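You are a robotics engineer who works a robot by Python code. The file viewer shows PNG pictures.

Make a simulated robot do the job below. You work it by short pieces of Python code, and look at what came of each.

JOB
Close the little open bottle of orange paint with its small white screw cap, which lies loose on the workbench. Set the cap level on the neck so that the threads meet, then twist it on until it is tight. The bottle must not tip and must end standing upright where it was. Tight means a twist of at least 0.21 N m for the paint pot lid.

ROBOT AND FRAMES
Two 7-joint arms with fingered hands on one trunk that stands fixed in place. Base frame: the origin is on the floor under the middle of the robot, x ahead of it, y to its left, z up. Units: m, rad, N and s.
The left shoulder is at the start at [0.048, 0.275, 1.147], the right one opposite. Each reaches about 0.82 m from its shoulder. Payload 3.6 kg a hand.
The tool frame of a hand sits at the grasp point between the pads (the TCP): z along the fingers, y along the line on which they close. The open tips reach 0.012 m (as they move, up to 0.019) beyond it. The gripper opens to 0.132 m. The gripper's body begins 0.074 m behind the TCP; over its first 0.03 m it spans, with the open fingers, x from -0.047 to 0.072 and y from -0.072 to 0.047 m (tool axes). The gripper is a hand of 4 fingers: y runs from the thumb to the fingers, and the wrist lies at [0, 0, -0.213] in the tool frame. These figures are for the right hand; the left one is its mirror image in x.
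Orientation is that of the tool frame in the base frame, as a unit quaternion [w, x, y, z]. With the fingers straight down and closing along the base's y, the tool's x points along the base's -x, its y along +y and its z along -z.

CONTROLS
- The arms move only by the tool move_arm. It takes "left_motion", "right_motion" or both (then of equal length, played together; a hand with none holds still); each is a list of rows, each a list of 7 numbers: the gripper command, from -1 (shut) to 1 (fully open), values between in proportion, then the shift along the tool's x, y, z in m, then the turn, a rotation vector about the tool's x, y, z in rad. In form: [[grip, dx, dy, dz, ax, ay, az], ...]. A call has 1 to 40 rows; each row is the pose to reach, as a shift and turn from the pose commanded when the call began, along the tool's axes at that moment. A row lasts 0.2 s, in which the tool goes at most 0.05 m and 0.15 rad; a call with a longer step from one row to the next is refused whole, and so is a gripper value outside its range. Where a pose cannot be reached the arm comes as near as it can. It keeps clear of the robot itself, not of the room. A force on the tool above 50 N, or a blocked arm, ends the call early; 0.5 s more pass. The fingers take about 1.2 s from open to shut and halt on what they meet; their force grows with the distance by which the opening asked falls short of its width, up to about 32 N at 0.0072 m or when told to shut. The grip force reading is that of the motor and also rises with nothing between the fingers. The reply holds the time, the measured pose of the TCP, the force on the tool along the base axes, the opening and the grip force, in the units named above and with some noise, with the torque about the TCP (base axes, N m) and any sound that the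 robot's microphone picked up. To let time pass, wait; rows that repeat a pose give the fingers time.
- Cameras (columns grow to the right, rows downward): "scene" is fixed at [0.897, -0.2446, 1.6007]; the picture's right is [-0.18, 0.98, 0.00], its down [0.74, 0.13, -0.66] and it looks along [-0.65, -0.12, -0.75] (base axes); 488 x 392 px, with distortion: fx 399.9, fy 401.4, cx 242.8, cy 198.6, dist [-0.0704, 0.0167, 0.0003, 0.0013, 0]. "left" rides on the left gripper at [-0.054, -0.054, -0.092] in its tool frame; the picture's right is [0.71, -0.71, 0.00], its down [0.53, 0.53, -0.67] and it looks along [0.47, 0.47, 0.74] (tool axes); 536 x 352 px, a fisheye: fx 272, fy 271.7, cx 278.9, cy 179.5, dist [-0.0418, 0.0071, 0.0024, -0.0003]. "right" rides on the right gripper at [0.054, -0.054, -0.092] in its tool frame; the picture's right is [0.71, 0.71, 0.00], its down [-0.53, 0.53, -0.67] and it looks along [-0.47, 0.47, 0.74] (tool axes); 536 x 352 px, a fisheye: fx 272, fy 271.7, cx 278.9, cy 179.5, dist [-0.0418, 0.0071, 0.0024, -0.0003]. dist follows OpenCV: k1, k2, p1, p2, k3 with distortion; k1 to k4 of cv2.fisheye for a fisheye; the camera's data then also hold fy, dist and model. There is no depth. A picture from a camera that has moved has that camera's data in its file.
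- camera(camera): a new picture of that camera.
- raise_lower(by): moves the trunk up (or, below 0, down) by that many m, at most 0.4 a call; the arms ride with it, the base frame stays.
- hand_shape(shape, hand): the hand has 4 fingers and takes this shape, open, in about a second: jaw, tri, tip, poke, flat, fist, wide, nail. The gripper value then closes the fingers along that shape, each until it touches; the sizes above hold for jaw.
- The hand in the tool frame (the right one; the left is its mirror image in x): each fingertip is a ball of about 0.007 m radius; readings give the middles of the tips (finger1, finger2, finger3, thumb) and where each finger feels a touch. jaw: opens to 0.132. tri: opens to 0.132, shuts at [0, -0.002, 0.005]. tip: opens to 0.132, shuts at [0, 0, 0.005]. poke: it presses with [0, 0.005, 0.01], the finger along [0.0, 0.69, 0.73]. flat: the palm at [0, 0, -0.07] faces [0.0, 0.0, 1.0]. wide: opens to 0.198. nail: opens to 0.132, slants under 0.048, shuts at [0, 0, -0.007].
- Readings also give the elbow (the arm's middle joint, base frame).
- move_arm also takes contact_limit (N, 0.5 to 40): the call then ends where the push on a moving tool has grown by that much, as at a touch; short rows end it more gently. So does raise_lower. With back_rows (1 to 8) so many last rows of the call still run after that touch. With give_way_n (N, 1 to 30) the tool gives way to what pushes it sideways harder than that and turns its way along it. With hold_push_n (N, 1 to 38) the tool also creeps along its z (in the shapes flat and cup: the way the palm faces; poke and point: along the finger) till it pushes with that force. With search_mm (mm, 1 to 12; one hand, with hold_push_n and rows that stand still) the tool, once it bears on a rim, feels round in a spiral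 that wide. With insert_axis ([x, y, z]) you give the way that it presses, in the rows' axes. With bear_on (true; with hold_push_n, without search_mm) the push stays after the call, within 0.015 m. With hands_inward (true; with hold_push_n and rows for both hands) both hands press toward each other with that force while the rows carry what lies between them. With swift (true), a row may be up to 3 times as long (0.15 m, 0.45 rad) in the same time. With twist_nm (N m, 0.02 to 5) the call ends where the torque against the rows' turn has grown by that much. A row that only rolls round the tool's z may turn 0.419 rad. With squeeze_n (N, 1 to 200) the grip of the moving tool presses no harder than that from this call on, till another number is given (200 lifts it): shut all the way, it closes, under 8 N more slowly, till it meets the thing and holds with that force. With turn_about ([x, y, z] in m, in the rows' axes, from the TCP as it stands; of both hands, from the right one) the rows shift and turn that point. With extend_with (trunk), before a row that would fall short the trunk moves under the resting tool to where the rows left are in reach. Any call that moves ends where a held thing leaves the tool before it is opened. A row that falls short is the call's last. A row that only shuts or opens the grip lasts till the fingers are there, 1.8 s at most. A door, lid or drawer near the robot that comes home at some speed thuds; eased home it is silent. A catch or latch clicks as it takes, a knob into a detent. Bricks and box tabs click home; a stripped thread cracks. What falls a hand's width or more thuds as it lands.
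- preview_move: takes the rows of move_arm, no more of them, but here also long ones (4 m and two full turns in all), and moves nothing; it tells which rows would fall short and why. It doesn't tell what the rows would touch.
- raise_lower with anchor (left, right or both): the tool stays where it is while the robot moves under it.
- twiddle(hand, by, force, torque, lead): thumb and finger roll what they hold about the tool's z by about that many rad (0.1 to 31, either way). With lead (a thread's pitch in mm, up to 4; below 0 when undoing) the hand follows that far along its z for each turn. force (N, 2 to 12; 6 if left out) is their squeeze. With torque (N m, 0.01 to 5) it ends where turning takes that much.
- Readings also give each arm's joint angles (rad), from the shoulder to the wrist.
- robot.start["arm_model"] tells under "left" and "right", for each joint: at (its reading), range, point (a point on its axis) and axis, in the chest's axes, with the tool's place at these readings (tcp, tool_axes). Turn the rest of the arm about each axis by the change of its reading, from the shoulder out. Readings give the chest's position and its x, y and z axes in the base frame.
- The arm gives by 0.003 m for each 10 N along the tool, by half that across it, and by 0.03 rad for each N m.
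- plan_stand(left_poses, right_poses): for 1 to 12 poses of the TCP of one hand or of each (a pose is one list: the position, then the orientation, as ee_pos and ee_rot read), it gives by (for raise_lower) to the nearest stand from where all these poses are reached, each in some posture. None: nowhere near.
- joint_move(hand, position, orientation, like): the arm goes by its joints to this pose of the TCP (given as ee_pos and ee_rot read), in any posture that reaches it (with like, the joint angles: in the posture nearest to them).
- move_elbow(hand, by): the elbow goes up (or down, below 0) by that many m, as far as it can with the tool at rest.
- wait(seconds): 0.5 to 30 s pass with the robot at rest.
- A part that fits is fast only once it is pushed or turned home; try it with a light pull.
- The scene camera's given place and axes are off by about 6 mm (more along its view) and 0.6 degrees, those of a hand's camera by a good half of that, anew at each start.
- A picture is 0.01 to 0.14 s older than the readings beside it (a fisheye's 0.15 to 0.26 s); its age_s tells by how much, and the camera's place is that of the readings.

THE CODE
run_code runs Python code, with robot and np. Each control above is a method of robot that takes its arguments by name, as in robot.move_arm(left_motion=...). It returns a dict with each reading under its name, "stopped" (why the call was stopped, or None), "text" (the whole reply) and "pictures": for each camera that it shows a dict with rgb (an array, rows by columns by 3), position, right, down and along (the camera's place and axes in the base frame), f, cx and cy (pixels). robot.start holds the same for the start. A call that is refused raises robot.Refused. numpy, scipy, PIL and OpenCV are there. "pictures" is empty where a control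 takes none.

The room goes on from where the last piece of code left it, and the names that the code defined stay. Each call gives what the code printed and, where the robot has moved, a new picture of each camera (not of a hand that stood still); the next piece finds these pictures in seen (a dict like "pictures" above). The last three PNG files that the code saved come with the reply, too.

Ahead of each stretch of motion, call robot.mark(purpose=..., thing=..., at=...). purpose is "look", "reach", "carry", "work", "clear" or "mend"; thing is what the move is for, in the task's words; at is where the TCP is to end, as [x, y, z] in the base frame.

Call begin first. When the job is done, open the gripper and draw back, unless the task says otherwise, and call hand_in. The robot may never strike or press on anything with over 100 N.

Request:
begin()

```text
The code runs in /workdir/runs/start0.
t: 0.0
left_ee_pos: [0.4185, -0.014, 1.0594]
left_ee_rot: [0.0, 0.0, 1.0, 0.0]
left_contact_force: [0.4, -0.5, -0.3]
left_torque: [-0.01, 0.03, 0.0]
left_finger_gap: 0.1321
left_grip_force: 0.0
left_shape: jaw
left_fingertips: [[-0.0733, 0.0, 0.0051], [0.0003, 0.0729, 0.0053], [0.0721, 0.0002, 0.0051], [-0.0005, -0.0729, 0.0052]]
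left_joint angles: [1.845, 0.445, -1.199, 1.463, -1.318, 1.695, -0.141]
left_elbow: [0.3504, 0.2648, 1.2329]
right_ee_pos: [0.3118, -0.3865, 1.1281]
right_ee_rot: [0.0, 0.0, 1.0, 0.001]
right_contact_force: [0.8, 0.0, 0.7]
right_torque: [0.01, 0.01, -0.01]
right_finger_gap: 0.1318
right_grip_force: 0.1
right_shape: jaw
right_fingertips: [[0.0713, -0.0001, 0.0046], [-0.0003, 0.0723, 0.0049], [-0.0722, -0.0001, 0.0052], [0.0001, -0.0734, 0.0046]]
right_joint angles: [1.108, 1.656, -0.387, 2.082, 2.091, -1.997, -0.677]
right_elbow: [0.1304, -0.5709, 1.213]
trunk travel left (down, up): [-0.4, 0.276]
chest position: [0.0089, -0.0004, 1.1229]
chest axes: [[0.9992, -0.0002, -0.0388], [0.0002, 1.0, 0.0001], [0.0388, -0.0001, 0.9992]]
at 0 s; pictures: scene, right, left
```

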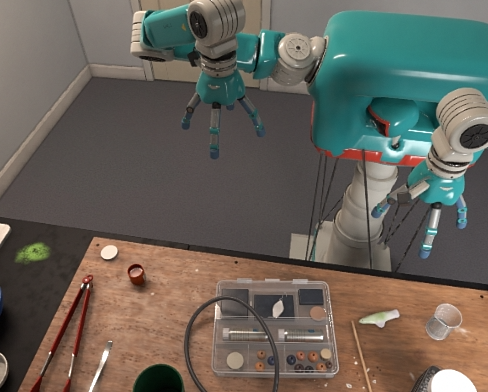

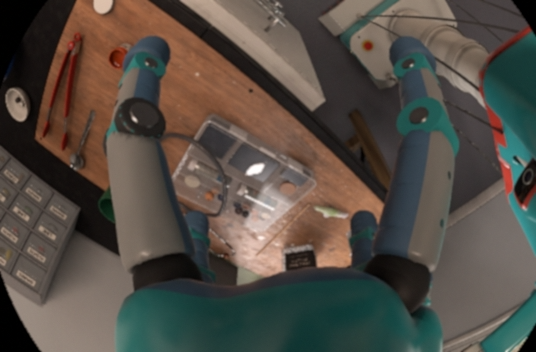

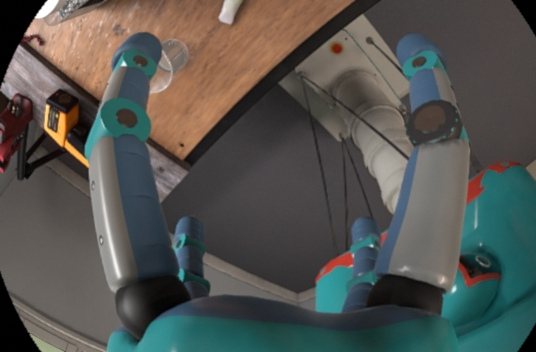

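```python
import cv2, json
from PIL import Image
S=robot.start
print(S.keys())
for k,v in S['pictures'].items():
    print(k,{a:(b if a!='rgb' else b.shape) for a,b in v.items()})
print(S['arm_model'])
def save(img,name,box=None,sc=4):
    if box: img=img[box[1]:box[3],box[0]:box[2]]
    Image.fromarray(cv2.resize(img,None,fx=sc,fy=sc,interpolation=cv2.INTER_CUBIC)).save(name)
save(S['pictures']['scene']['rgb'],'a.png',(60,220,200,330),8)
save(S['pictures']['right']['rgb'],'b.png',(40,0,200,130),7)
save(S['pictures']['scene']['rgb'],'c.png',None,2.5)
```

```text
dict_keys(['stopped', 'text', 't', 'left_ee_pos', 'left_ee_rot', 'left_contact_force', 'left_torque', 'left_finger_gap', 'left_grip_force', 'left_shape', 'left_fingertips', 'left_joint angles', 'left_elbow', 'right_ee_pos', 'right_ee_rot', 'right_contact_force', 'right_torque', 'right_finger_gap', 'right_grip_force', 'right_shape', 'right_fingertips', 'right_joint angles', 'right_elbow', 'trunk travel left (down, up)', 'chest position', 'chest axes', 'pictures', 'arm_model'])
scene {'position': array([ 0.897 , -0.2446,  1.6007]), 'right': array([-0.1752,  0.9845,  0.    ]), 'down': array([ 0.7378,  0.1313, -0.6621]), 'along': array([-0.6518, -0.116 , -0.7494]), 'f': 399.9, 'cx': 242.8, 'cy': 198.6, 'fy': 401.4, 'dist': array([-0.0704,  0.0167,  0.0003,  0.0013,  0.    ]), 'model': 'radial', 'age_s': 0.116, 'rgb': (392, 488, 3)}
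right {'position': array([ 0.2582, -0.4405,  1.2207]), 'right': array([-0.7077,  0.7065,  0.0012]), 'down': array([0.526 , 0.5257, 0.6686]), 'along': array([ 0.4717,  0.4739, -0.7436]), 'f': 272.0, 'cx': 278.9, 'cy': 179.5, 'fy': 271.7, 'dist': array([-0.0418,  0.0071,  0.0024, -0.0003]), 'model': 'fisheye', 'age_s': 0.195, 'rgb': (352, 536, 3)}
left {'position': array([ 0.4713, -0.0665,  1.1515]), 'right': array([-7.074e-01, -7.069e-01,  7.000e-04]), 'down': array([-0.5246,  0.5257,  0.6697]), 'along': array([-0.4737,  0.4733, -0.7427]), 'f': 272.0, 'cx': 278.9, 'cy': 179.5, 'fy': 271.7, 'dist': array([-0.0418,  0.0071,  0.0024, -0.0003]), 'model': 'fisheye', 'age_s': 0.24, 'rgb': (352, 536, 3)}
{'left': {'at': [1.84429, 0.44471, -1.19852, 1.46171, -1.31703, 1.69437, -0.1412], 'range': [[-1.15192, 2.96706], [-0.40143, 2.56563], [-2.56563, 2.56563], [0.03491, 2.51327], [-2.86234, 2.86234], [-2.00713, 2.00713], [-3.00197, 3.00197]], 'point': [[0.019, 0.2146, 0.0015], [0.0384, 0.2751, 0.0259], [0.1275, 0.2806, 0.0538], [0.3365, 0.2645, 0.1219], [0.3764, 0.1788, 0.1421], [0.4027, -0.0136, 0.1674], [0.4049, -0.0137, 0.1124]], 'axis': [[0.0002, -0.9554, -0.2955], [-0.2709, -0.2845, 0.9196], [-0.9525, -0.0588, -0.2988], [0.3029, -0.083, -0.9494], [-0.1345, 0.9825, -0.1288], [0.9893, 0.1405, 0.039], [-0.0394, 0.0002, 0.9992]], 'slides': [False, False, False, False, False, False, False], 'tcp': [0.4111, -0.0137, -0.0454], 'tool_axes': [[-0.9992, 0.0001, -0.0394], [0.0001, 1.0, -0.0001], [0.0394, -0.0002, -0.9992]]}, 'right': {'at': [1.10811, 1.65632, -0.38676, 2.08288, 2.09021, -1.99701, -0.67719], 'range': [[-1.15192, 2.96706], [-0.40143, 2.56563], [-2.56563, 2.56563], [0.03491, 2.51327], [-2.86234, 2.86234], [-2.00713, 2.00713], [-3.00197, 3.00197]], 'point': [[0.019, -0.2145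, 0.0015], [0.037, -0.2793, 0.0121], [0.0548, -0.3693, 0.0307], [0.118, -0.5713, 0.0918], [0.1845, -0.5265, 0.1458], [0.2931, -0.3876, 0.2312], [0.2952, -0.3876, 0.1762]], 'axis': [[-0.0002, -0.9553, 0.2956], [-0.4456, -0.2645, -0.8553], [0.1902, -0.9615, 0.1982], [-0.6421, 0.0309, 0.766], [0.5542, 0.7091, 0.436], [0.7786, -0.6269, 0.0298], [0.039, 0.0008, -0.9992]], 'slides': [False, False, False, False, False, False, False], 'tcp': [0.3014, -0.3874, 0.0184], 'tool_axes': [[-0.9992, 0.0003, -0.039], [0.0003, 1.0, 0.0008], [0.039, 0.0008, -0.9992]]}}
at 0 s; pictures: a.png, b.png, c.png
```

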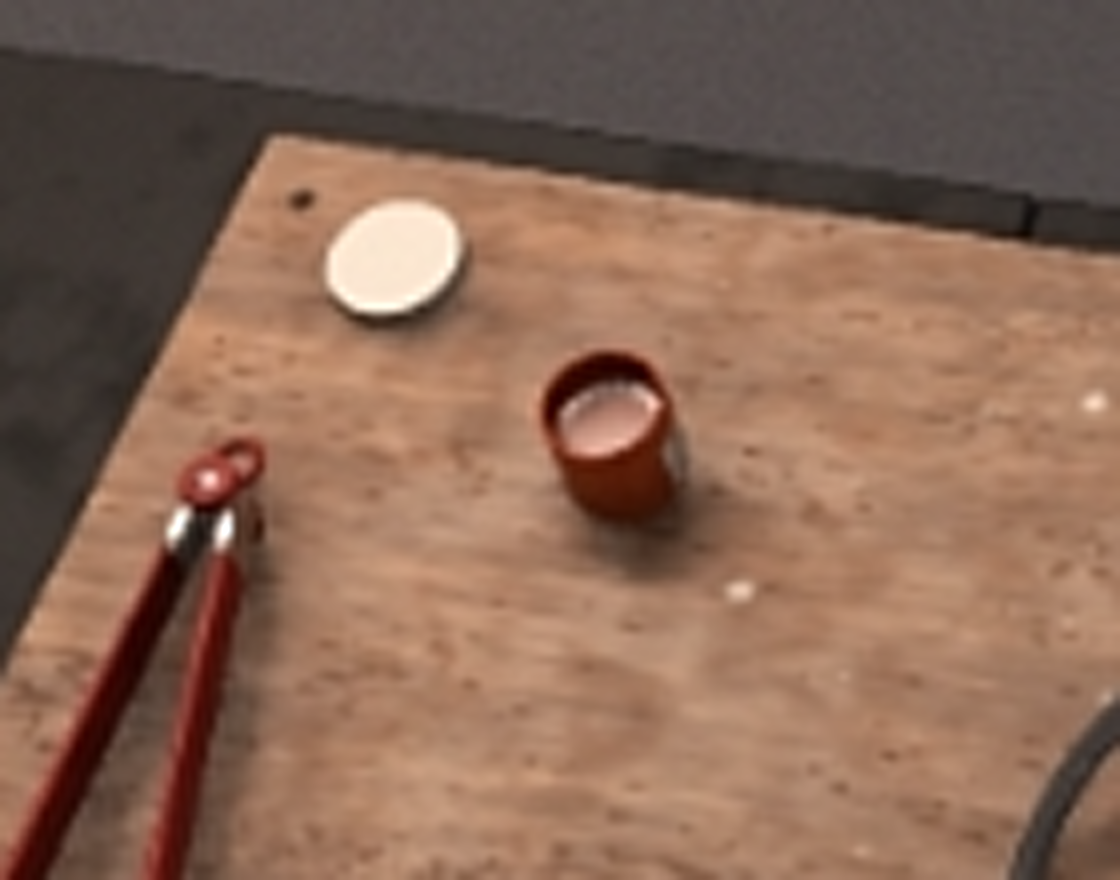

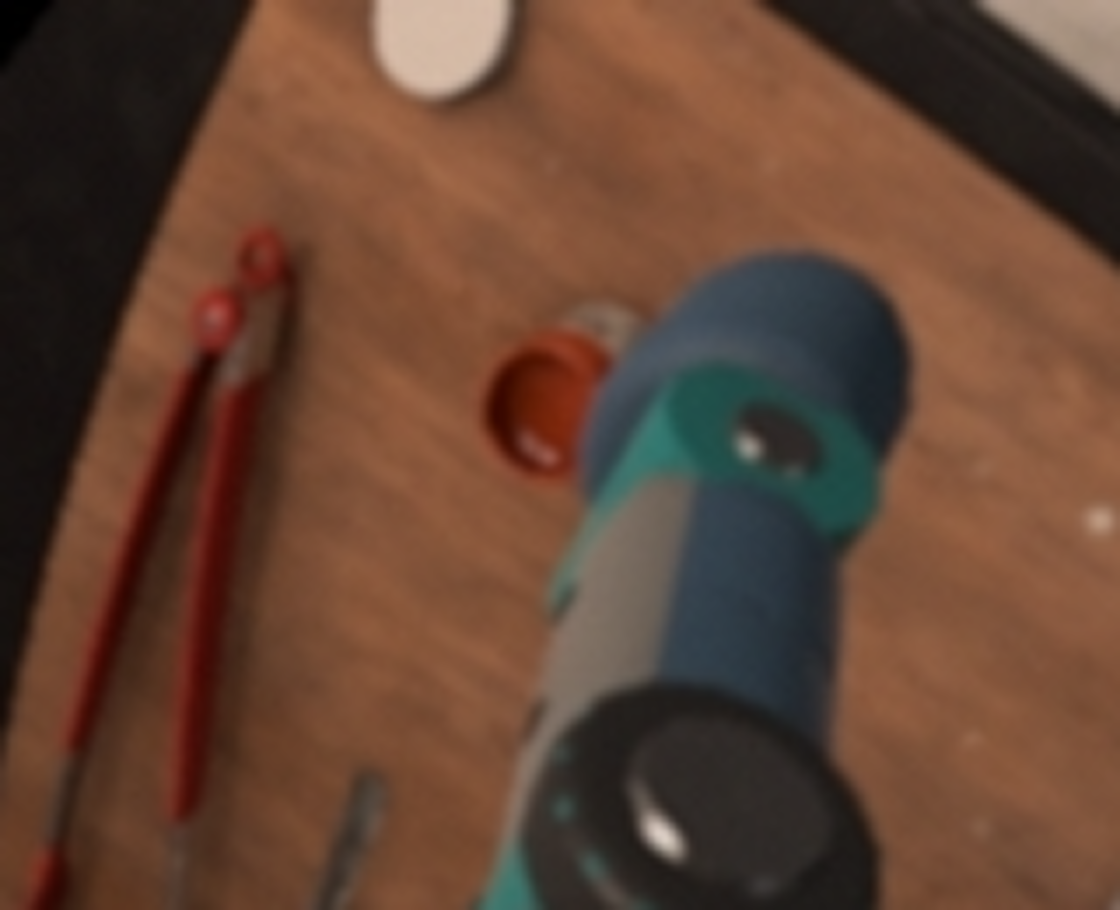

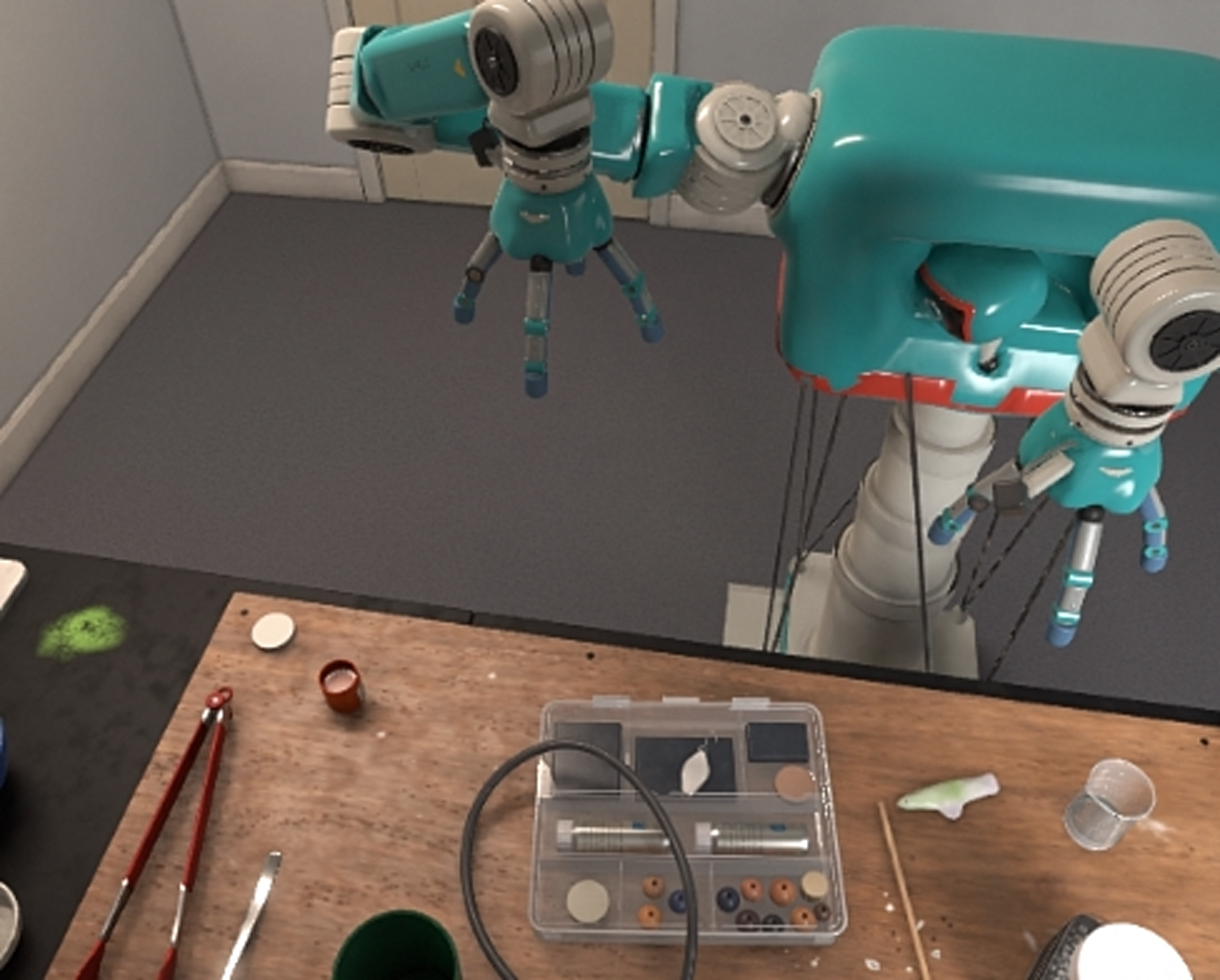

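```python
from scipy.spatial.transform import Rotation as Rot
from scipy.optimize import least_squares
def K(c): return np.array([[c['f'],0,c['cx']],[0,c['fy'],c['cy']],[0,0,1.]])
def Rm(c):
    R=np.array([c['right'],c['down'],c['along']]).T
    u,s,vt=np.linalg.svd(R); return u@vt
def ray(c,u,v):
    p=np.array([[[u,v]]],float)
    if c['model']=='fisheye': n=cv2.fisheye.undistortPoints(p,K(c),np.array(c['dist'],float))[0,0]
    else: n=cv2.undistortPoints(p,K(c),np.array(c['dist'],float))[0,0]
    d=Rm(c)@np.array([n[0],n[1],1.]); return d/np.linalg.norm(d)
def proj(c,P):
    P=np.atleast_2d(P).astype(float)
    q=(P-c['position'])@Rm(c)
    if c['model']=='fisheye':
        r=np.hypot(q[:,0],q[:,1]); th=np.arctan2(r,q[:,2]); k=c['dist']
        td=th*(1+k[0]*th**2+k[1]*th**4+k[2]*th**6+k[3]*th**8)
        return np.c_[c['cx']+c['f']*td*q[:,0]/np.maximum(r,1e-12), c['cy']+c['fy']*td*q[:,1]/np.maximum(r,1e-12)]
    return cv2.projectPoints(q.reshape(-1,1,3),np.zeros(3),np.zeros(3),K(c),np.array(c['dist'],float))[0][:,0]
def onz(c,u,v,z):
    d=ray(c,u,v); return c['position']+d*(z-c['position'][2])/d[2]
def tri(obs):
    A=np.zeros((3,3));b=np.zeros(3)
    for c,u,v in obs:
        d=ray(c,u,v);M=np.eye(3)-np.outer(d,d);A+=M;b+=M@c['position']
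    P=np.linalg.solve(A,b)
    return P,[np.round(proj(c,P)[0]-[u,v],1) for c,u,v in obs]
sc=S['pictures']['scene'];rc=S['pictures']['right'];lc=S['pictures']['left']
def un(x,y,box,s): return (box[0]+(x+.5)/s-.5, box[1]+(y+.5)/s-.5)
A=lambda x,y:un(x,y,(60,220),8); B=lambda x,y:un(x,y,(40,0),7)
print('mouth',tri([(sc,*A(606,405)),(rc,*B(552,410))]))
print('compass hinge',tri([(sc,*A(209,479)),(rc,*B(217,316))]))
print('compass ring',tri([(sc,*A(240,462)),(rc,*B(260,255))]))
print('white dot',tri([(sc,*A(1093,401)),(rc,*B(1098,520))]))
print('cap',tri([(sc,*A(394,256)),(rc,*B(441,25))]))
save(rc['rgb'],'a.png',None,2.5);save(lc['rgb'],'b.png',None,2.5)
```

```text
mouth (array([ 0.489442  , -0.55630264,  0.85072764]), [array([-0.6, -0.2]), array([0.7, 0.3])])
compass hinge (array([ 0.52785699, -0.65897718,  0.84469539]), [array([-1. , -0.4]), array([1.1, 0.4])])
compass ring (array([ 0.51483753, -0.66026608,  0.8319172 ]), [array([-1.2, -0.5]), array([1.3, 0.5])])
white dot (array([ 0.44606819, -0.43394218,  0.81855846]), [array([-0.8, -0. ]), array([1. , 0.4])])
cap (array([ 0.44022086, -0.64499438,  0.82727418]), [array([-0.6, -0.3]), array([0.7, 0.3])])
at 0 s; pictures: a.png, b.png
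```

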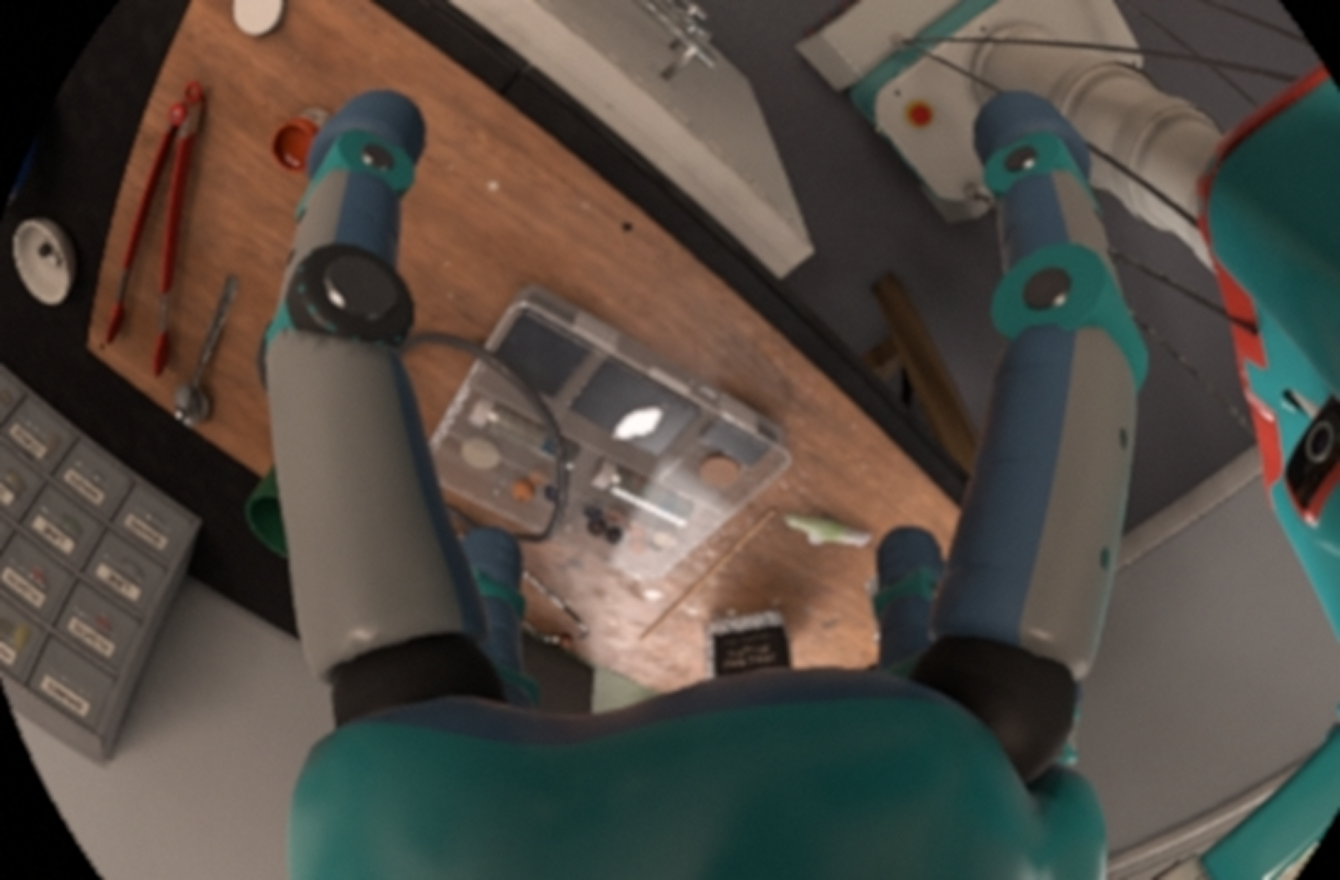

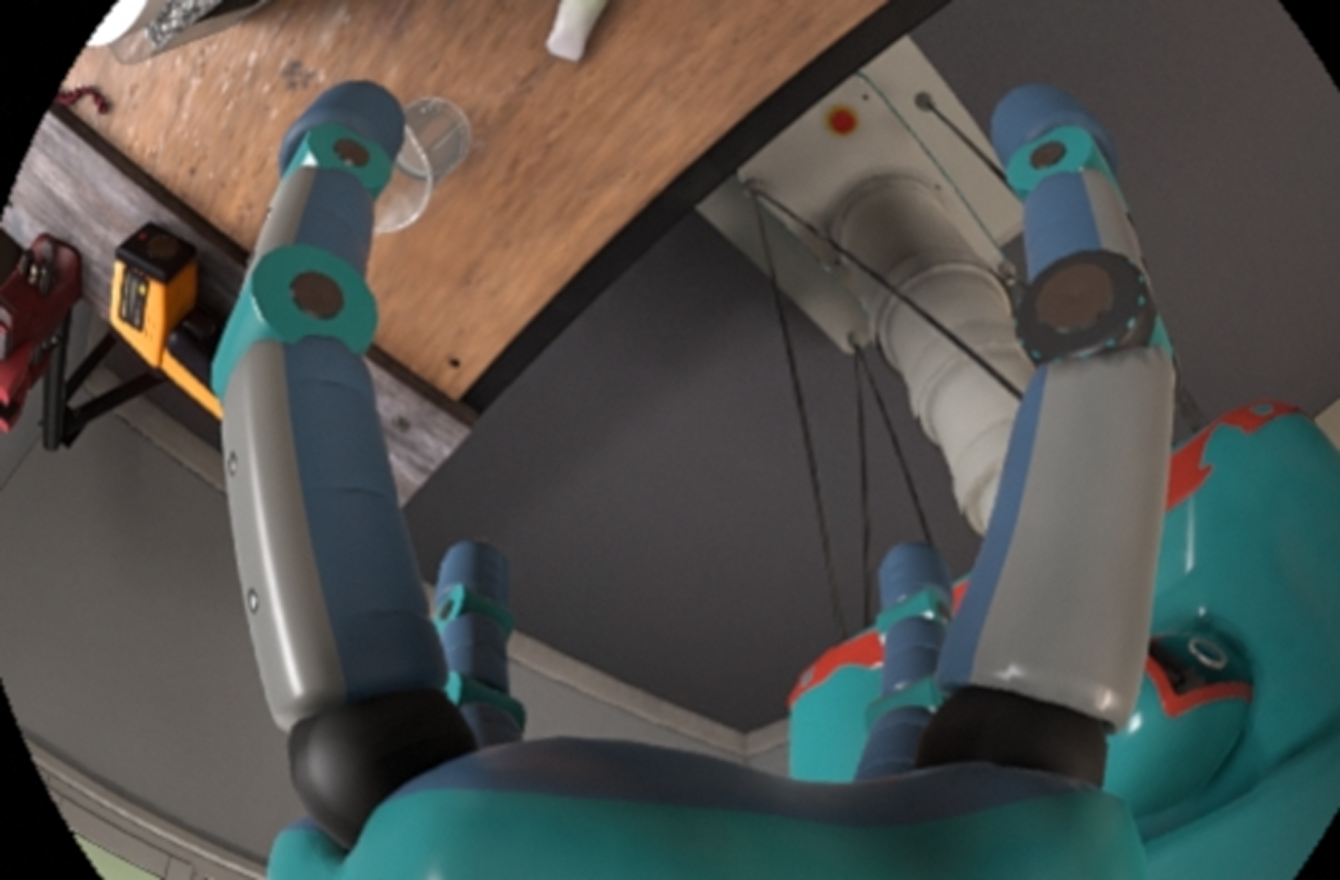

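```python
def q2R(q): return Rot.from_quat([q[1],q[2],q[3],q[0]]).as_matrix()
def R2q(R):
    x,y,z,w=Rot.from_matrix(R).as_quat(); return [float(w),float(x),float(y),float(z)]
def frame(z,y):
    z=np.array(z,float);z/=np.linalg.norm(z);y=np.array(y,float);y-=z*(y@z);y/=np.linalg.norm(y)
    return np.array([np.cross(y,z),y,z]).T
for yb in [-0.556,-0.5,-0.45,-0.4,-0.35,-0.3]:
  for pitch in [15,30,45]:
    for yaw in [-60,-75]:
        a,p=np.radians(yaw),np.radians(pitch)
        z=[np.cos(a)*np.cos(p),np.sin(a)*np.cos(p),-np.sin(p)]
        R=frame(z,[-np.sin(a),np.cos(a),0])
        try:
            r=robot.plan_stand(left_poses=[[0.489,yb,0.835]+R2q(R)])
            print(yb,pitch,yaw,r['text'][:200].replace('\n',' | '))
        except Exception as e: print(e)
```

```text
-0.556 15 -60 by: None
-0.556 15 -75 by: None
-0.556 30 -60 by: None
-0.556 30 -75 by: None
-0.556 45 -60 by: None
-0.556 45 -75 by: None
-0.5 15 -60 by: None
-0.5 15 -75 by: None
-0.5 30 -60 by: None
-0.5 30 -75 by: None
-0.5 45 -60 by: None
-0.5 45 -75 by: None
-0.45 15 -60 by: None
-0.45 15 -75 by: None
-0.45 30 -60 by: None
-0.45 30 -75 by: None
-0.45 45 -60 by: None
-0.45 45 -75 by: None
-0.4 15 -60 by: None
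-0.4 15 -75 by: None
-0.4 30 -60 by: None
-0.4 30 -75 by: None
-0.4 45 -60 by: None
-0.4 45 -75 by: None
-0.35 15 -60 by: -0.4
-0.35 15 -75 by: -0.4
-0.35 30 -60 by: None
-0.35 30 -75 by: None
-0.35 45 -60 by: None
-0.35 45 -75 by: None
-0.3 15 -60 by: -0.3
-0.3 15 -75 by: -0.3
-0.3 30 -60 by: -0.4
-0.3 30 -75 by: -0.3
-0.3 45 -60 by: None
-0.3 45 -75 by: None
at 0 s; pictures: scene
```

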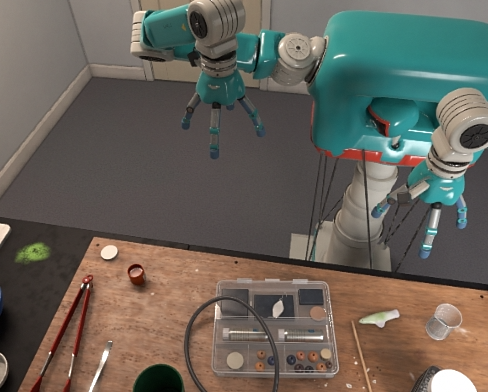

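```python
AM=S['arm_model']
def fk(side,q,st):
    m=AM[side];T=np.eye(4);pts=[]
    for i in range(7):
        a=np.array(m['axis'][i]);a=a/np.linalg.norm(a);p=np.array(m['point'][i])
        pts.append(T[:3,:3]@p+T[:3,3])
        R=Rot.from_rotvec(a*(q[i]-m['at'][i])).as_matrix();M=np.eye(4);M[:3,:3]=R;M[:3,3]=p-R@p;T=T@M
    C=np.array(st['chest axes']).T;c=np.array(st['chest position'])
    return c+C@(T[:3,:3]@np.array(m['tcp'])+T[:3,3]), C@T[:3,:3]@np.array(m['tool_axes']).T,[c+C@p for p in pts]
def ik(side,P,R,q0,st):
    rg=np.array(AM[side]['range'])
    def f(q):
        p,r,_=fk(side,q,st);return np.r_[(p-P)*10,Rot.from_matrix(r@R.T).as_rotvec(),0.003*(q-q0)]
    s=least_squares(f,np.clip(q0,rg[:,0]+1e-3,rg[:,1]-1e-3),bounds=(rg[:,0],rg[:,1]));return s.x,np.linalg.norm(s.fun[:6])
R0=np.diag([-1.,1,-1])
def Rdown(yaw): return Rot.from_euler('z',yaw,degrees=True).as_matrix()@R0
q=np.array(S['right_joint angles'])
print(fk('right',q,S)[:2])
for P in [[0.42,-0.58,0.97],[0.44,-0.645,0.83],[0.489,-0.556,0.86]]:
    for yaw in [0,60,120]:
        x,e=ik('right',np.array(P),Rdown(yaw),q,S);print(P,yaw,x.round(2),round(e,4),fk('right',x,S)[2][3].round(3))
def rows_to(P0,Ra,poses,grips):
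    out=[]
    for (P,R),g in zip(poses,grips):
        out.append([float(g)]+[float(v) for v in Ra.T@(np.array(P)-P0)]+[float(v) for v in Rot.from_matrix(Ra.T@R).as_rotvec()])
    return out
P0=np.array(S['right_ee_pos']);Ra=q2R(S['right_ee_rot'])
r=robot.preview_move(right_motion=rows_to(P0,Ra,[([0.42,-0.58,0.97],Rdown(60)),([0.44,-0.645,0.88],Rdown(120)),([0.44,-0.645,0.83],Rdown(120)),([0.44,-0.645,0.9],Rdown(120)),([0.489,-0.556,0.9],Rdown(120)),([0.489,-0.556,0.85],Rdown(120))],[0]*6))
print(r['text']); print(r.keys())
```

```text
(array([ 0.3107252 , -0.3877966 ,  1.12953195]), array([[-9.99913268e-01,  9.00689084e-04, -7.46520210e-04],
       [ 8.71975486e-04,  9.99998019e-01,  1.99386085e-03],
       [ 7.47999172e-04,  1.98867004e-03, -9.99911903e-01]]))
[0.42, -0.58, 0.97] 0 [ 0.78  1.59 -0.63  1.47  1.65 -1.65 -1.47] 0.0 [ 0.131 -0.58   1.159]
[0.42, -0.58, 0.97] 60 [ 0.77  1.59 -0.62  1.47  1.65 -1.65 -2.52] 0.0 [ 0.132 -0.58   1.157]
[0.42, -0.58, 0.97] 120 [ 2.14  1.71 -2.35  1.8   1.56 -1.19 -3.  ] 0.4232 [ 0.119 -0.559  1.259]
[0.44, -0.645, 0.83] 0 [ 0.71  1.37 -0.77  1.07  1.54 -1.4  -1.75] 0.0 [ 0.166 -0.567  1.091]
[0.44, -0.645, 0.83] 60 [ 0.71  1.37 -0.78  1.07  1.55 -1.4  -2.79] 0.0 [ 0.166 -0.567  1.092]
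[0.44, -0.645, 0.83] 120 [ 1.8   1.47 -2.57  1.57  1.48 -0.57 -3.  ] 0.4381 [ 0.191 -0.541  1.231]
[0.489, -0.556, 0.86] 0 [ 0.86  1.28 -0.81  1.21  1.47 -1.51 -1.49] 0.0 [ 0.2   -0.55   1.093]
[0.489, -0.556, 0.86] 60 [ 0.87  1.29 -0.83  1.21  1.48 -1.5  -2.54] 0.0 [ 0.201 -0.55   1.095]
[0.489, -0.556, 0.86] 120 [ 1.68  1.43 -2.14  1.58  1.56 -0.88 -3.  ] 0.3552 [ 0.209 -0.535  1.219]
right hand would fall short: row 2, 3, 4, 5, 6 (row 2: joint 7 at its end (1 is at the shoulder); short by 0.069 m and 0.646 rad; another posture of the arm reaches the last pose; with extend_with the robot looks for a place from which the rows are in reach)
right fingertips at the last pose, as now bent (base frame): [[0.524, -0.62, 0.846], [0.426, -0.593, 0.846], [0.452, -0.495, 0.846], [0.551, -0.521, 0.846]]
dict_keys(['stopped', 'text', 'right hand would fall short', 'right fingertips at the last pose, as now bent (base frame)', 'pictures'])
at 0 s; pictures: scene
```

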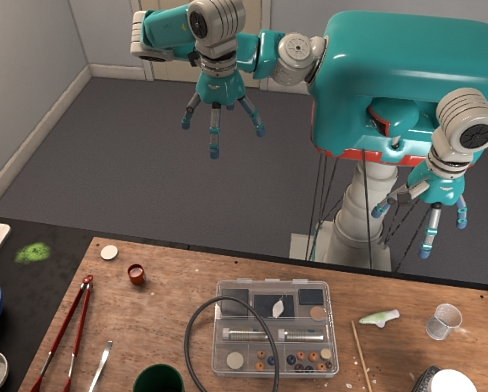

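```python
cmd={'right':[np.array(S['right_ee_pos']),q2R(S['right_ee_rot']),1.0],'left':[np.array(S['left_ee_pos']),q2R(S['left_ee_rot']),1.0]}
def gval(gap): return gap/0.066-1
def path(side,P,R,g=None,n=None,vmax=0.04,wmax=0.12,via=None):
    P0,Ra,g0=cmd[side]; g=g0 if g is None else g
    P=np.array(P,float); rv=Rot.from_matrix(Ra.T@R).as_rotvec()
    L=np.linalg.norm(P-P0) if via is None else np.linalg.norm(via-P0)+np.linalg.norm(P-via)
    if n is None: n=int(max(2,np.ceil(1.5*L/vmax),np.ceil(1.5*np.linalg.norm(rv)/wmax)))
    rows=[]
    for i in range(1,n+1):
        t=i/n;s=t*t*(3-2*t)
        p=P0+(P-P0)*s if via is None else (1-s)**2*P0+2*s*(1-s)*np.array(via)+s*s*P
        rows.append([float(g0+(g-g0)*s)]+[float(v) for v in Ra.T@(p-P0)]+[float(v) for v in rv*s])
    return rows
def go(side,P,R,g=None,n=None,vmax=0.04,wmax=0.12,via=None,**kw):
    rows=path(side,P,R,g,n,vmax,wmax,via)
    r=robot.move_arm(**{side+'_motion':rows},**kw)
    if r['stopped']: cmd[side]=[np.array(r[side+'_ee_pos']),q2R(r[side+'_ee_rot']),rows[-1][0]]
    else: cmd[side]=[np.array(P,float),R,rows[-1][0]]
    return r
def show(r,side='right'):
    print('\n'.join(l for l in r['text'].split('\n') if not l.startswith('left' if side=='right' else 'right')))
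views={}
robot.mark(purpose='reach',thing='white screw cap',at=[0.41,-0.61,0.96])
r=go('right',[0.41,-0.61,0.96],Rdown(5),g=0.6)
show(r)
v=robot.camera(camera='right'); views['v1']=v['pictures']['right']; print(v['text'])
save(views['v1']['rgb'],'a.png',None,2.5)
```

```text
t: 3.5
right_ee_pos: [0.4088, -0.6119, 0.9613]
right_ee_rot: [-0.001, -0.041, 0.999, 0.0]
right_contact_force: [-0.6, 0.1, 0.0]
right_torque: [0.01, -0.01, -0.01]
right_finger_gap: 0.1044
right_grip_force: 0.0
right_shape: jaw
right_fingertips: [[0.0588, -0.0001, 0.0046], [0.0, 0.0594, 0.0049], [-0.0589, -0.0004, 0.0047], [-0.0002, -0.0603, 0.0048]]
right_joint angles: [0.778, 1.651, -0.724, 1.41, 1.705, -1.574, -1.656]
right_elbow: [0.1195, -0.5825, 1.174]
right joints allow a turn about the tool's z of: [4.538, -1.222]
trunk travel left (down, up): [-0.4, 0.276]
chest position: [0.0094, -0.0002, 1.1243]
chest axes: [[0.9993, -0.0001, -0.0386], [0.0001, 1.0, 0.0001], [0.0386, -0.0001, 0.9993]]
taken
at 4 s; pictures: scene, right, a.png
```

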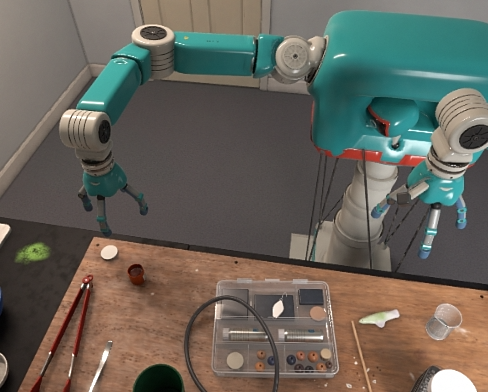

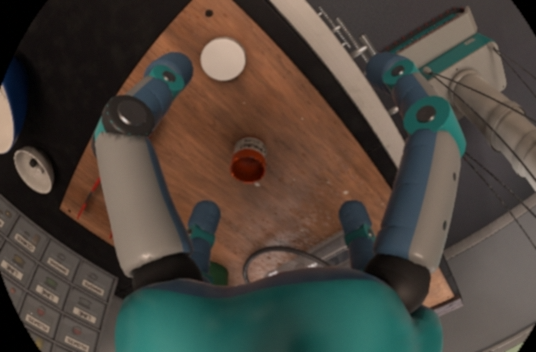

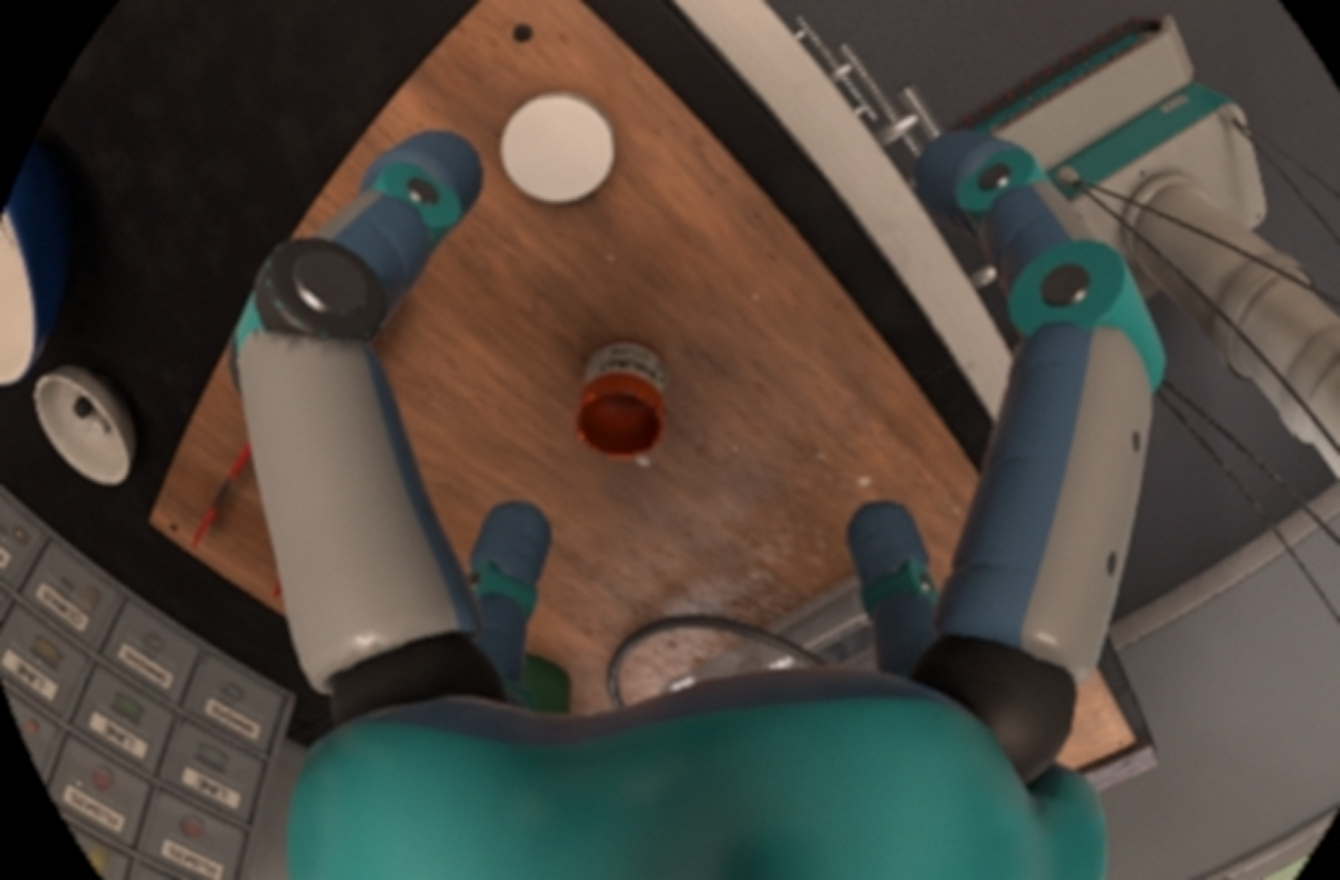

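```python
def snap(cam,n=6):
    ps=[robot.camera(camera=cam)['pictures'][cam] for i in range(n)]
    c=dict(ps[-1]);c['rgb']=np.mean([p['rgb'].astype(float) for p in ps],0)
    for k in ['position','right','down','along']: c[k]=np.mean([p[k] for p in ps],0)
    print(cam,'pos sd',np.std([p['position'] for p in ps],0).round(5),'img sd',np.std([p['rgb'].astype(float) for p in ps],0).mean().round(2))
    return c
def save(img,name,box=None,sc=4,gam=1):
    if box: img=img[box[1]:box[3],box[0]:box[2]]
    img=cv2.resize(img.astype(np.float32),None,fx=sc,fy=sc,interpolation=cv2.INTER_CUBIC)
    Image.fromarray((255*(np.clip(img,0,255)/255)**gam).astype(np.uint8)).save(name)
views['v1']=snap('right');views['s1']=snap('scene')
print({k:v for k,v in views['v1'].items() if k!='rgb'})
save(views['v1']['rgb'],'a.png',(185,0,265,100),10,.7)
save(views['v1']['rgb'],'b.png',(210,120,290,200),12,.6)
save(views['s1']['rgb'],'c.png',(85,230,165,305),12,.7)
```

```text
right pos sd [0. 0. 0.] img sd 3.11
scene pos sd [0. 0. 0.] img sd 0.71
{'position': array([ 0.36  , -0.6701,  1.0535]), 'right': array([-7.636e-01,  6.457e-01, -6.000e-04]), 'down': array([0.4809, 0.5693, 0.6668]), 'along': array([ 0.4309,  0.5089, -0.7451]), 'f': 272.0, 'cx': 278.9, 'cy': 179.5, 'fy': 271.7, 'dist': array([-0.0418,  0.0071,  0.0024, -0.0003]), 'model': 'fisheye', 'age_s': 0.184}
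at 4 s; pictures: a.png, b.png, c.png
```

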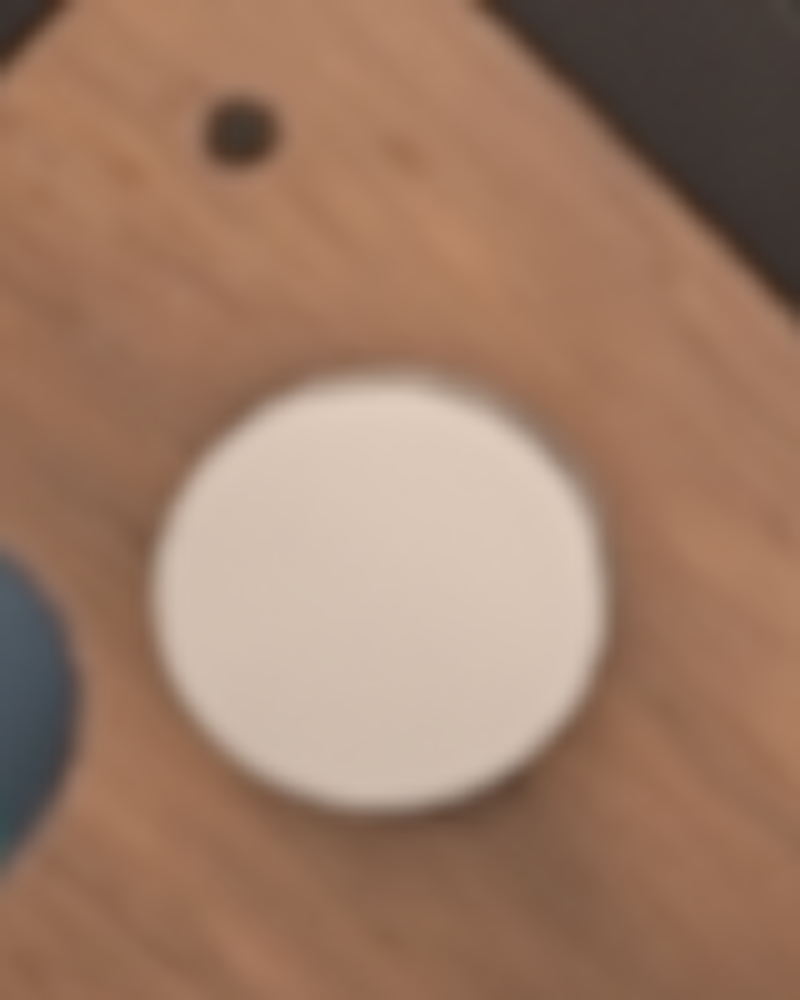

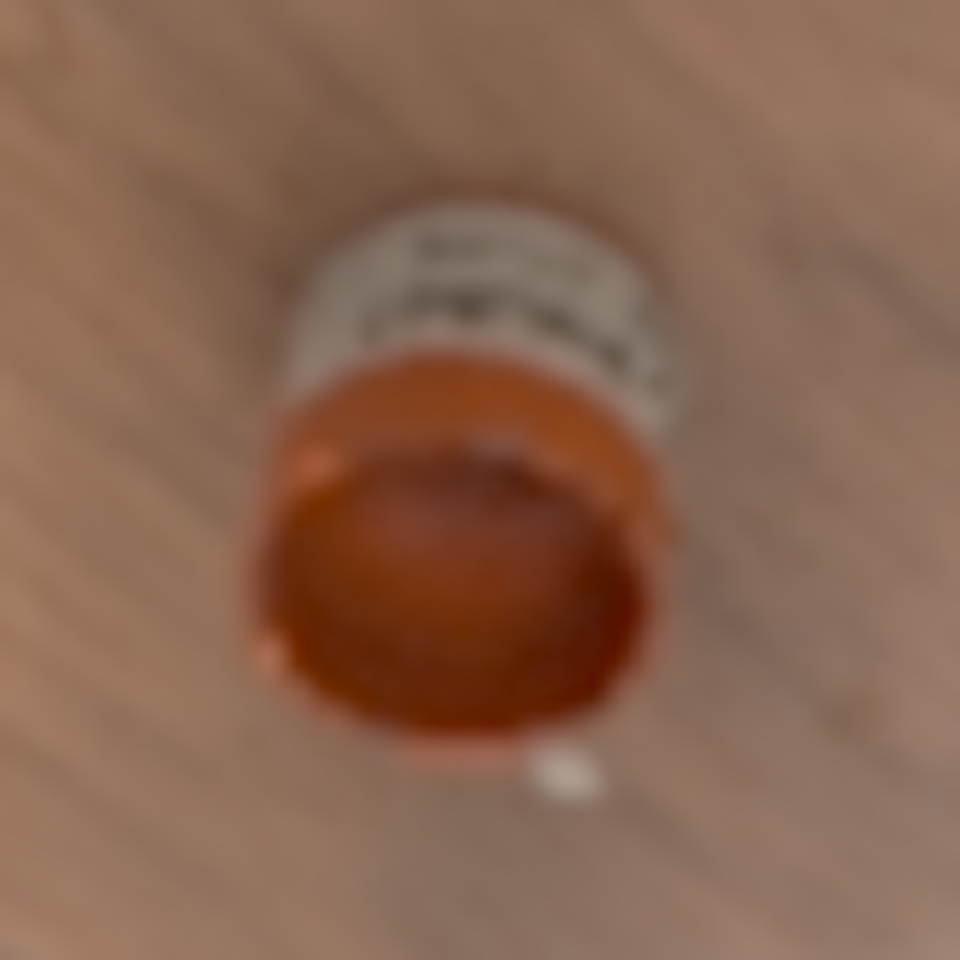

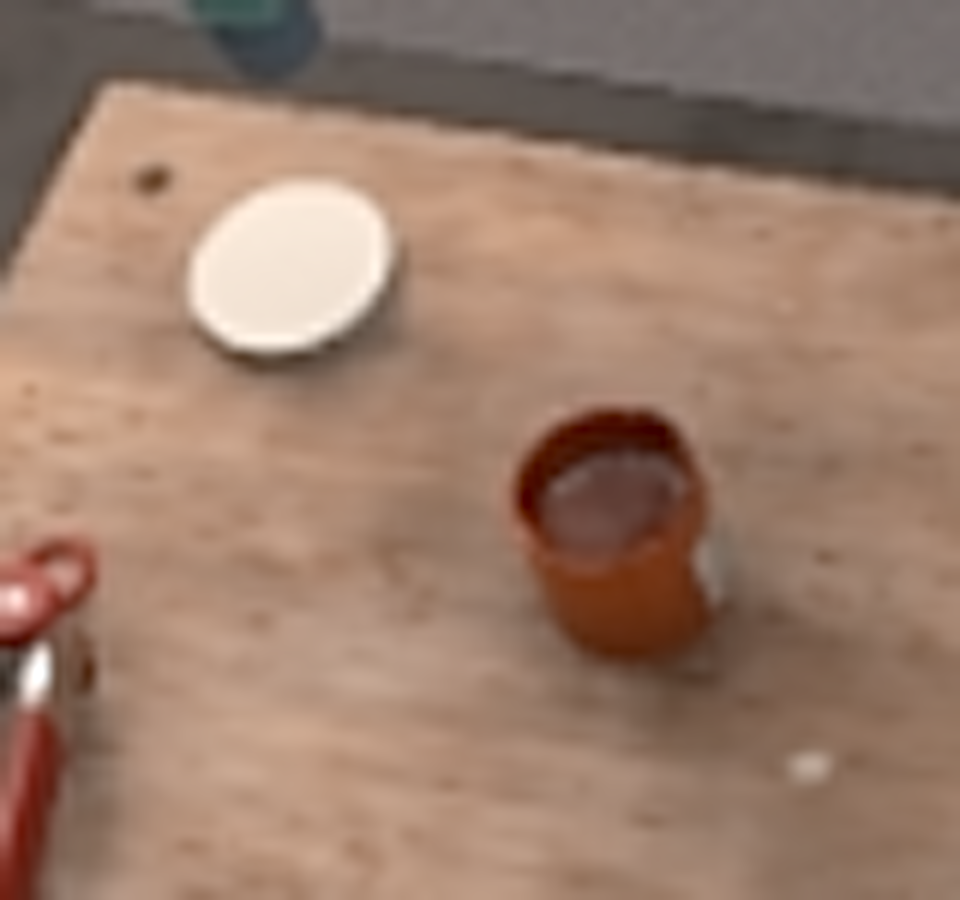

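```python
v1=views['v1'];s1=views['s1'];views['v0']=rc
A=lambda x,y:un(x,y,(185,0),10);B=lambda x,y:un(x,y,(210,120),12);C=lambda x,y:un(x,y,(85,230),12)
print('screw',tri([(v1,*A(241,132)),(s1,*C(152,180))]))
print('dot1',tri([(v1,*B(567,773)),(s1,*C(810,767))]))
print('cap',tri([(v1,*A(379,595)),(s1,*C(290,266))]))
print('mouth',tri([(v1,*B(453,595)),(s1,*C(610,490))]))
print('mouth',tri([(v1,*B(453,595)),(rc,*un(552,410,(40,0),7))]))
print('dot2',tri([(v1,*un(864,481,(0,0),2.5)),(s1,*un(1093,401,(60,220),8))]))
print('dot2',tri([(v1,*un(864,481,(0,0),2.5)),(rc,*un(1098,520,(40,0),7))]))
def ortho(c,ctr,z,half,res=0.0002,gam=.7):
    n=int(2*half/res);g=(np.arange(n)-n/2+.5)*res
    X,Y=np.meshgrid(ctr[0]+g,ctr[1]-g)
    uv=proj(c,np.c_[X.ravel(),Y.ravel(),np.full(X.size,z)]).reshape(n,n,2).astype(np.float32)
    return cv2.remap(c['rgb'].astype(np.float32),uv[...,0],uv[...,1],cv2.INTER_CUBIC)
save(np.hstack([ortho(c,(0.48,-0.55),0.818,0.16,0.0006) for c in (rc,v1,s1)]),'a.png',None,1,.7)
```

```text
screw (array([ 0.41914473, -0.68974851,  0.81260055]), [array([3.4, 0.7]), array([-1.3,  0.2])])
dot1 (array([ 0.52121038, -0.51584658,  0.81437433]), [array([2.7, 0.4]), array([-1.4,  0.7])])
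cap (array([ 0.43875941, -0.64942446,  0.82096865]), [array([3.4, 0.6]), array([-1.3,  0.3])])
mouth (array([ 0.49113251, -0.55805296,  0.84879242]), [array([3.5, 0.6]), array([-1.5,  0.7])])
mouth (array([ 0.49404508, -0.55943894,  0.84580809]), [array([ 0.6, -0.7]), array([-0.4,  0.5])])
dot2 (array([ 0.44613801, -0.43444752,  0.8147999 ]), [array([2.1, 0.4]), array([-0.9,  0.9])])
dot2 (array([ 0.44858442, -0.43568822,  0.81371459]), [array([-0.1,  0.1]), array([ 0.1, -0.1])])
at 4 s; pictures: a.png
```

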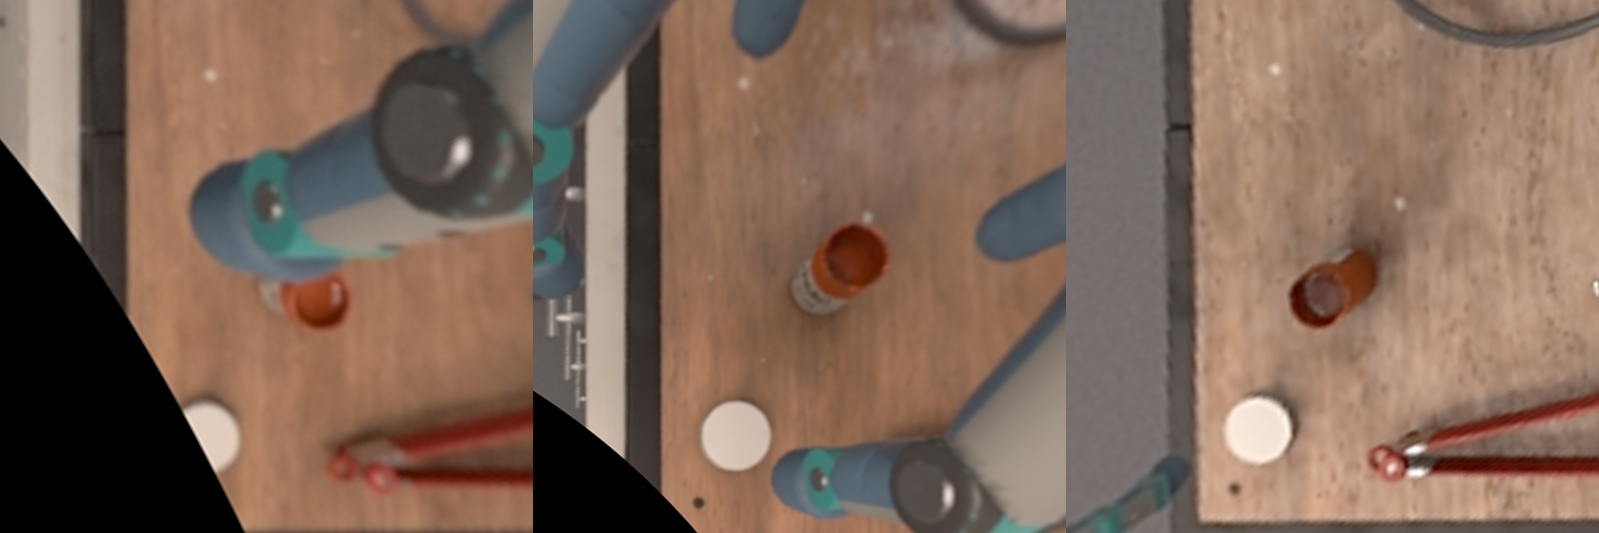

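```python
robot.mark(purpose='reach',thing='white screw cap',at=[0.44,-0.65,0.865])
r=go('right',[0.44,-0.65,0.865],Rdown(28),g=gval(0.064),via=np.array([0.435,-0.645,0.92]))
show(r)
views['v2']=snap('right');views['s2']=snap('scene');st2=r
save(views['v2']['rgb'],'a.png',None,2.5,.7)
save(views['v2']['rgb'],'b.png',(200,50,360,300),5,.7)
save(views['s2']['rgb'],'c.png',(50,190,170,305),8,.7)
```

```text
t: 5.2
right_ee_pos: [0.4385, -0.6517, 0.8669]
right_ee_rot: [-0.001, -0.241, 0.97, -0.002]
right_contact_force: [-0.4, -0.2, -0.2]
right_torque: [-0.02, -0.02, -0.03]
right_finger_gap: 0.0628
right_grip_force: 0.0
right_shape: jaw
right_fingertips: [[0.0371, 0.0001, 0.005], [-0.0008, 0.038, 0.0048], [-0.0378, 0.0001, 0.0053], [0.0, -0.0375, 0.0052]]
right_joint angles: [0.756, 1.422, -0.777, 1.089, 1.569, -1.464, -2.238]
right_elbow: [0.1612, -0.5665, 1.1121]
right joints allow a turn about the tool's z of: [5.236, -0.698]
trunk travel left (down, up): [-0.4, 0.276]
chest position: [0.0094, -0.0002, 1.1243]
chest axes: [[0.9993, -0.0001, -0.0386], [0.0001, 1.0, 0.0001], [0.0386, -0.0001, 0.9993]]
right pos sd [0. 0. 0.] img sd 1.61
scene pos sd [0. 0. 0.] img sd 0.71
at 5 s; pictures: scene, right, a.png, b.png, c.png
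```

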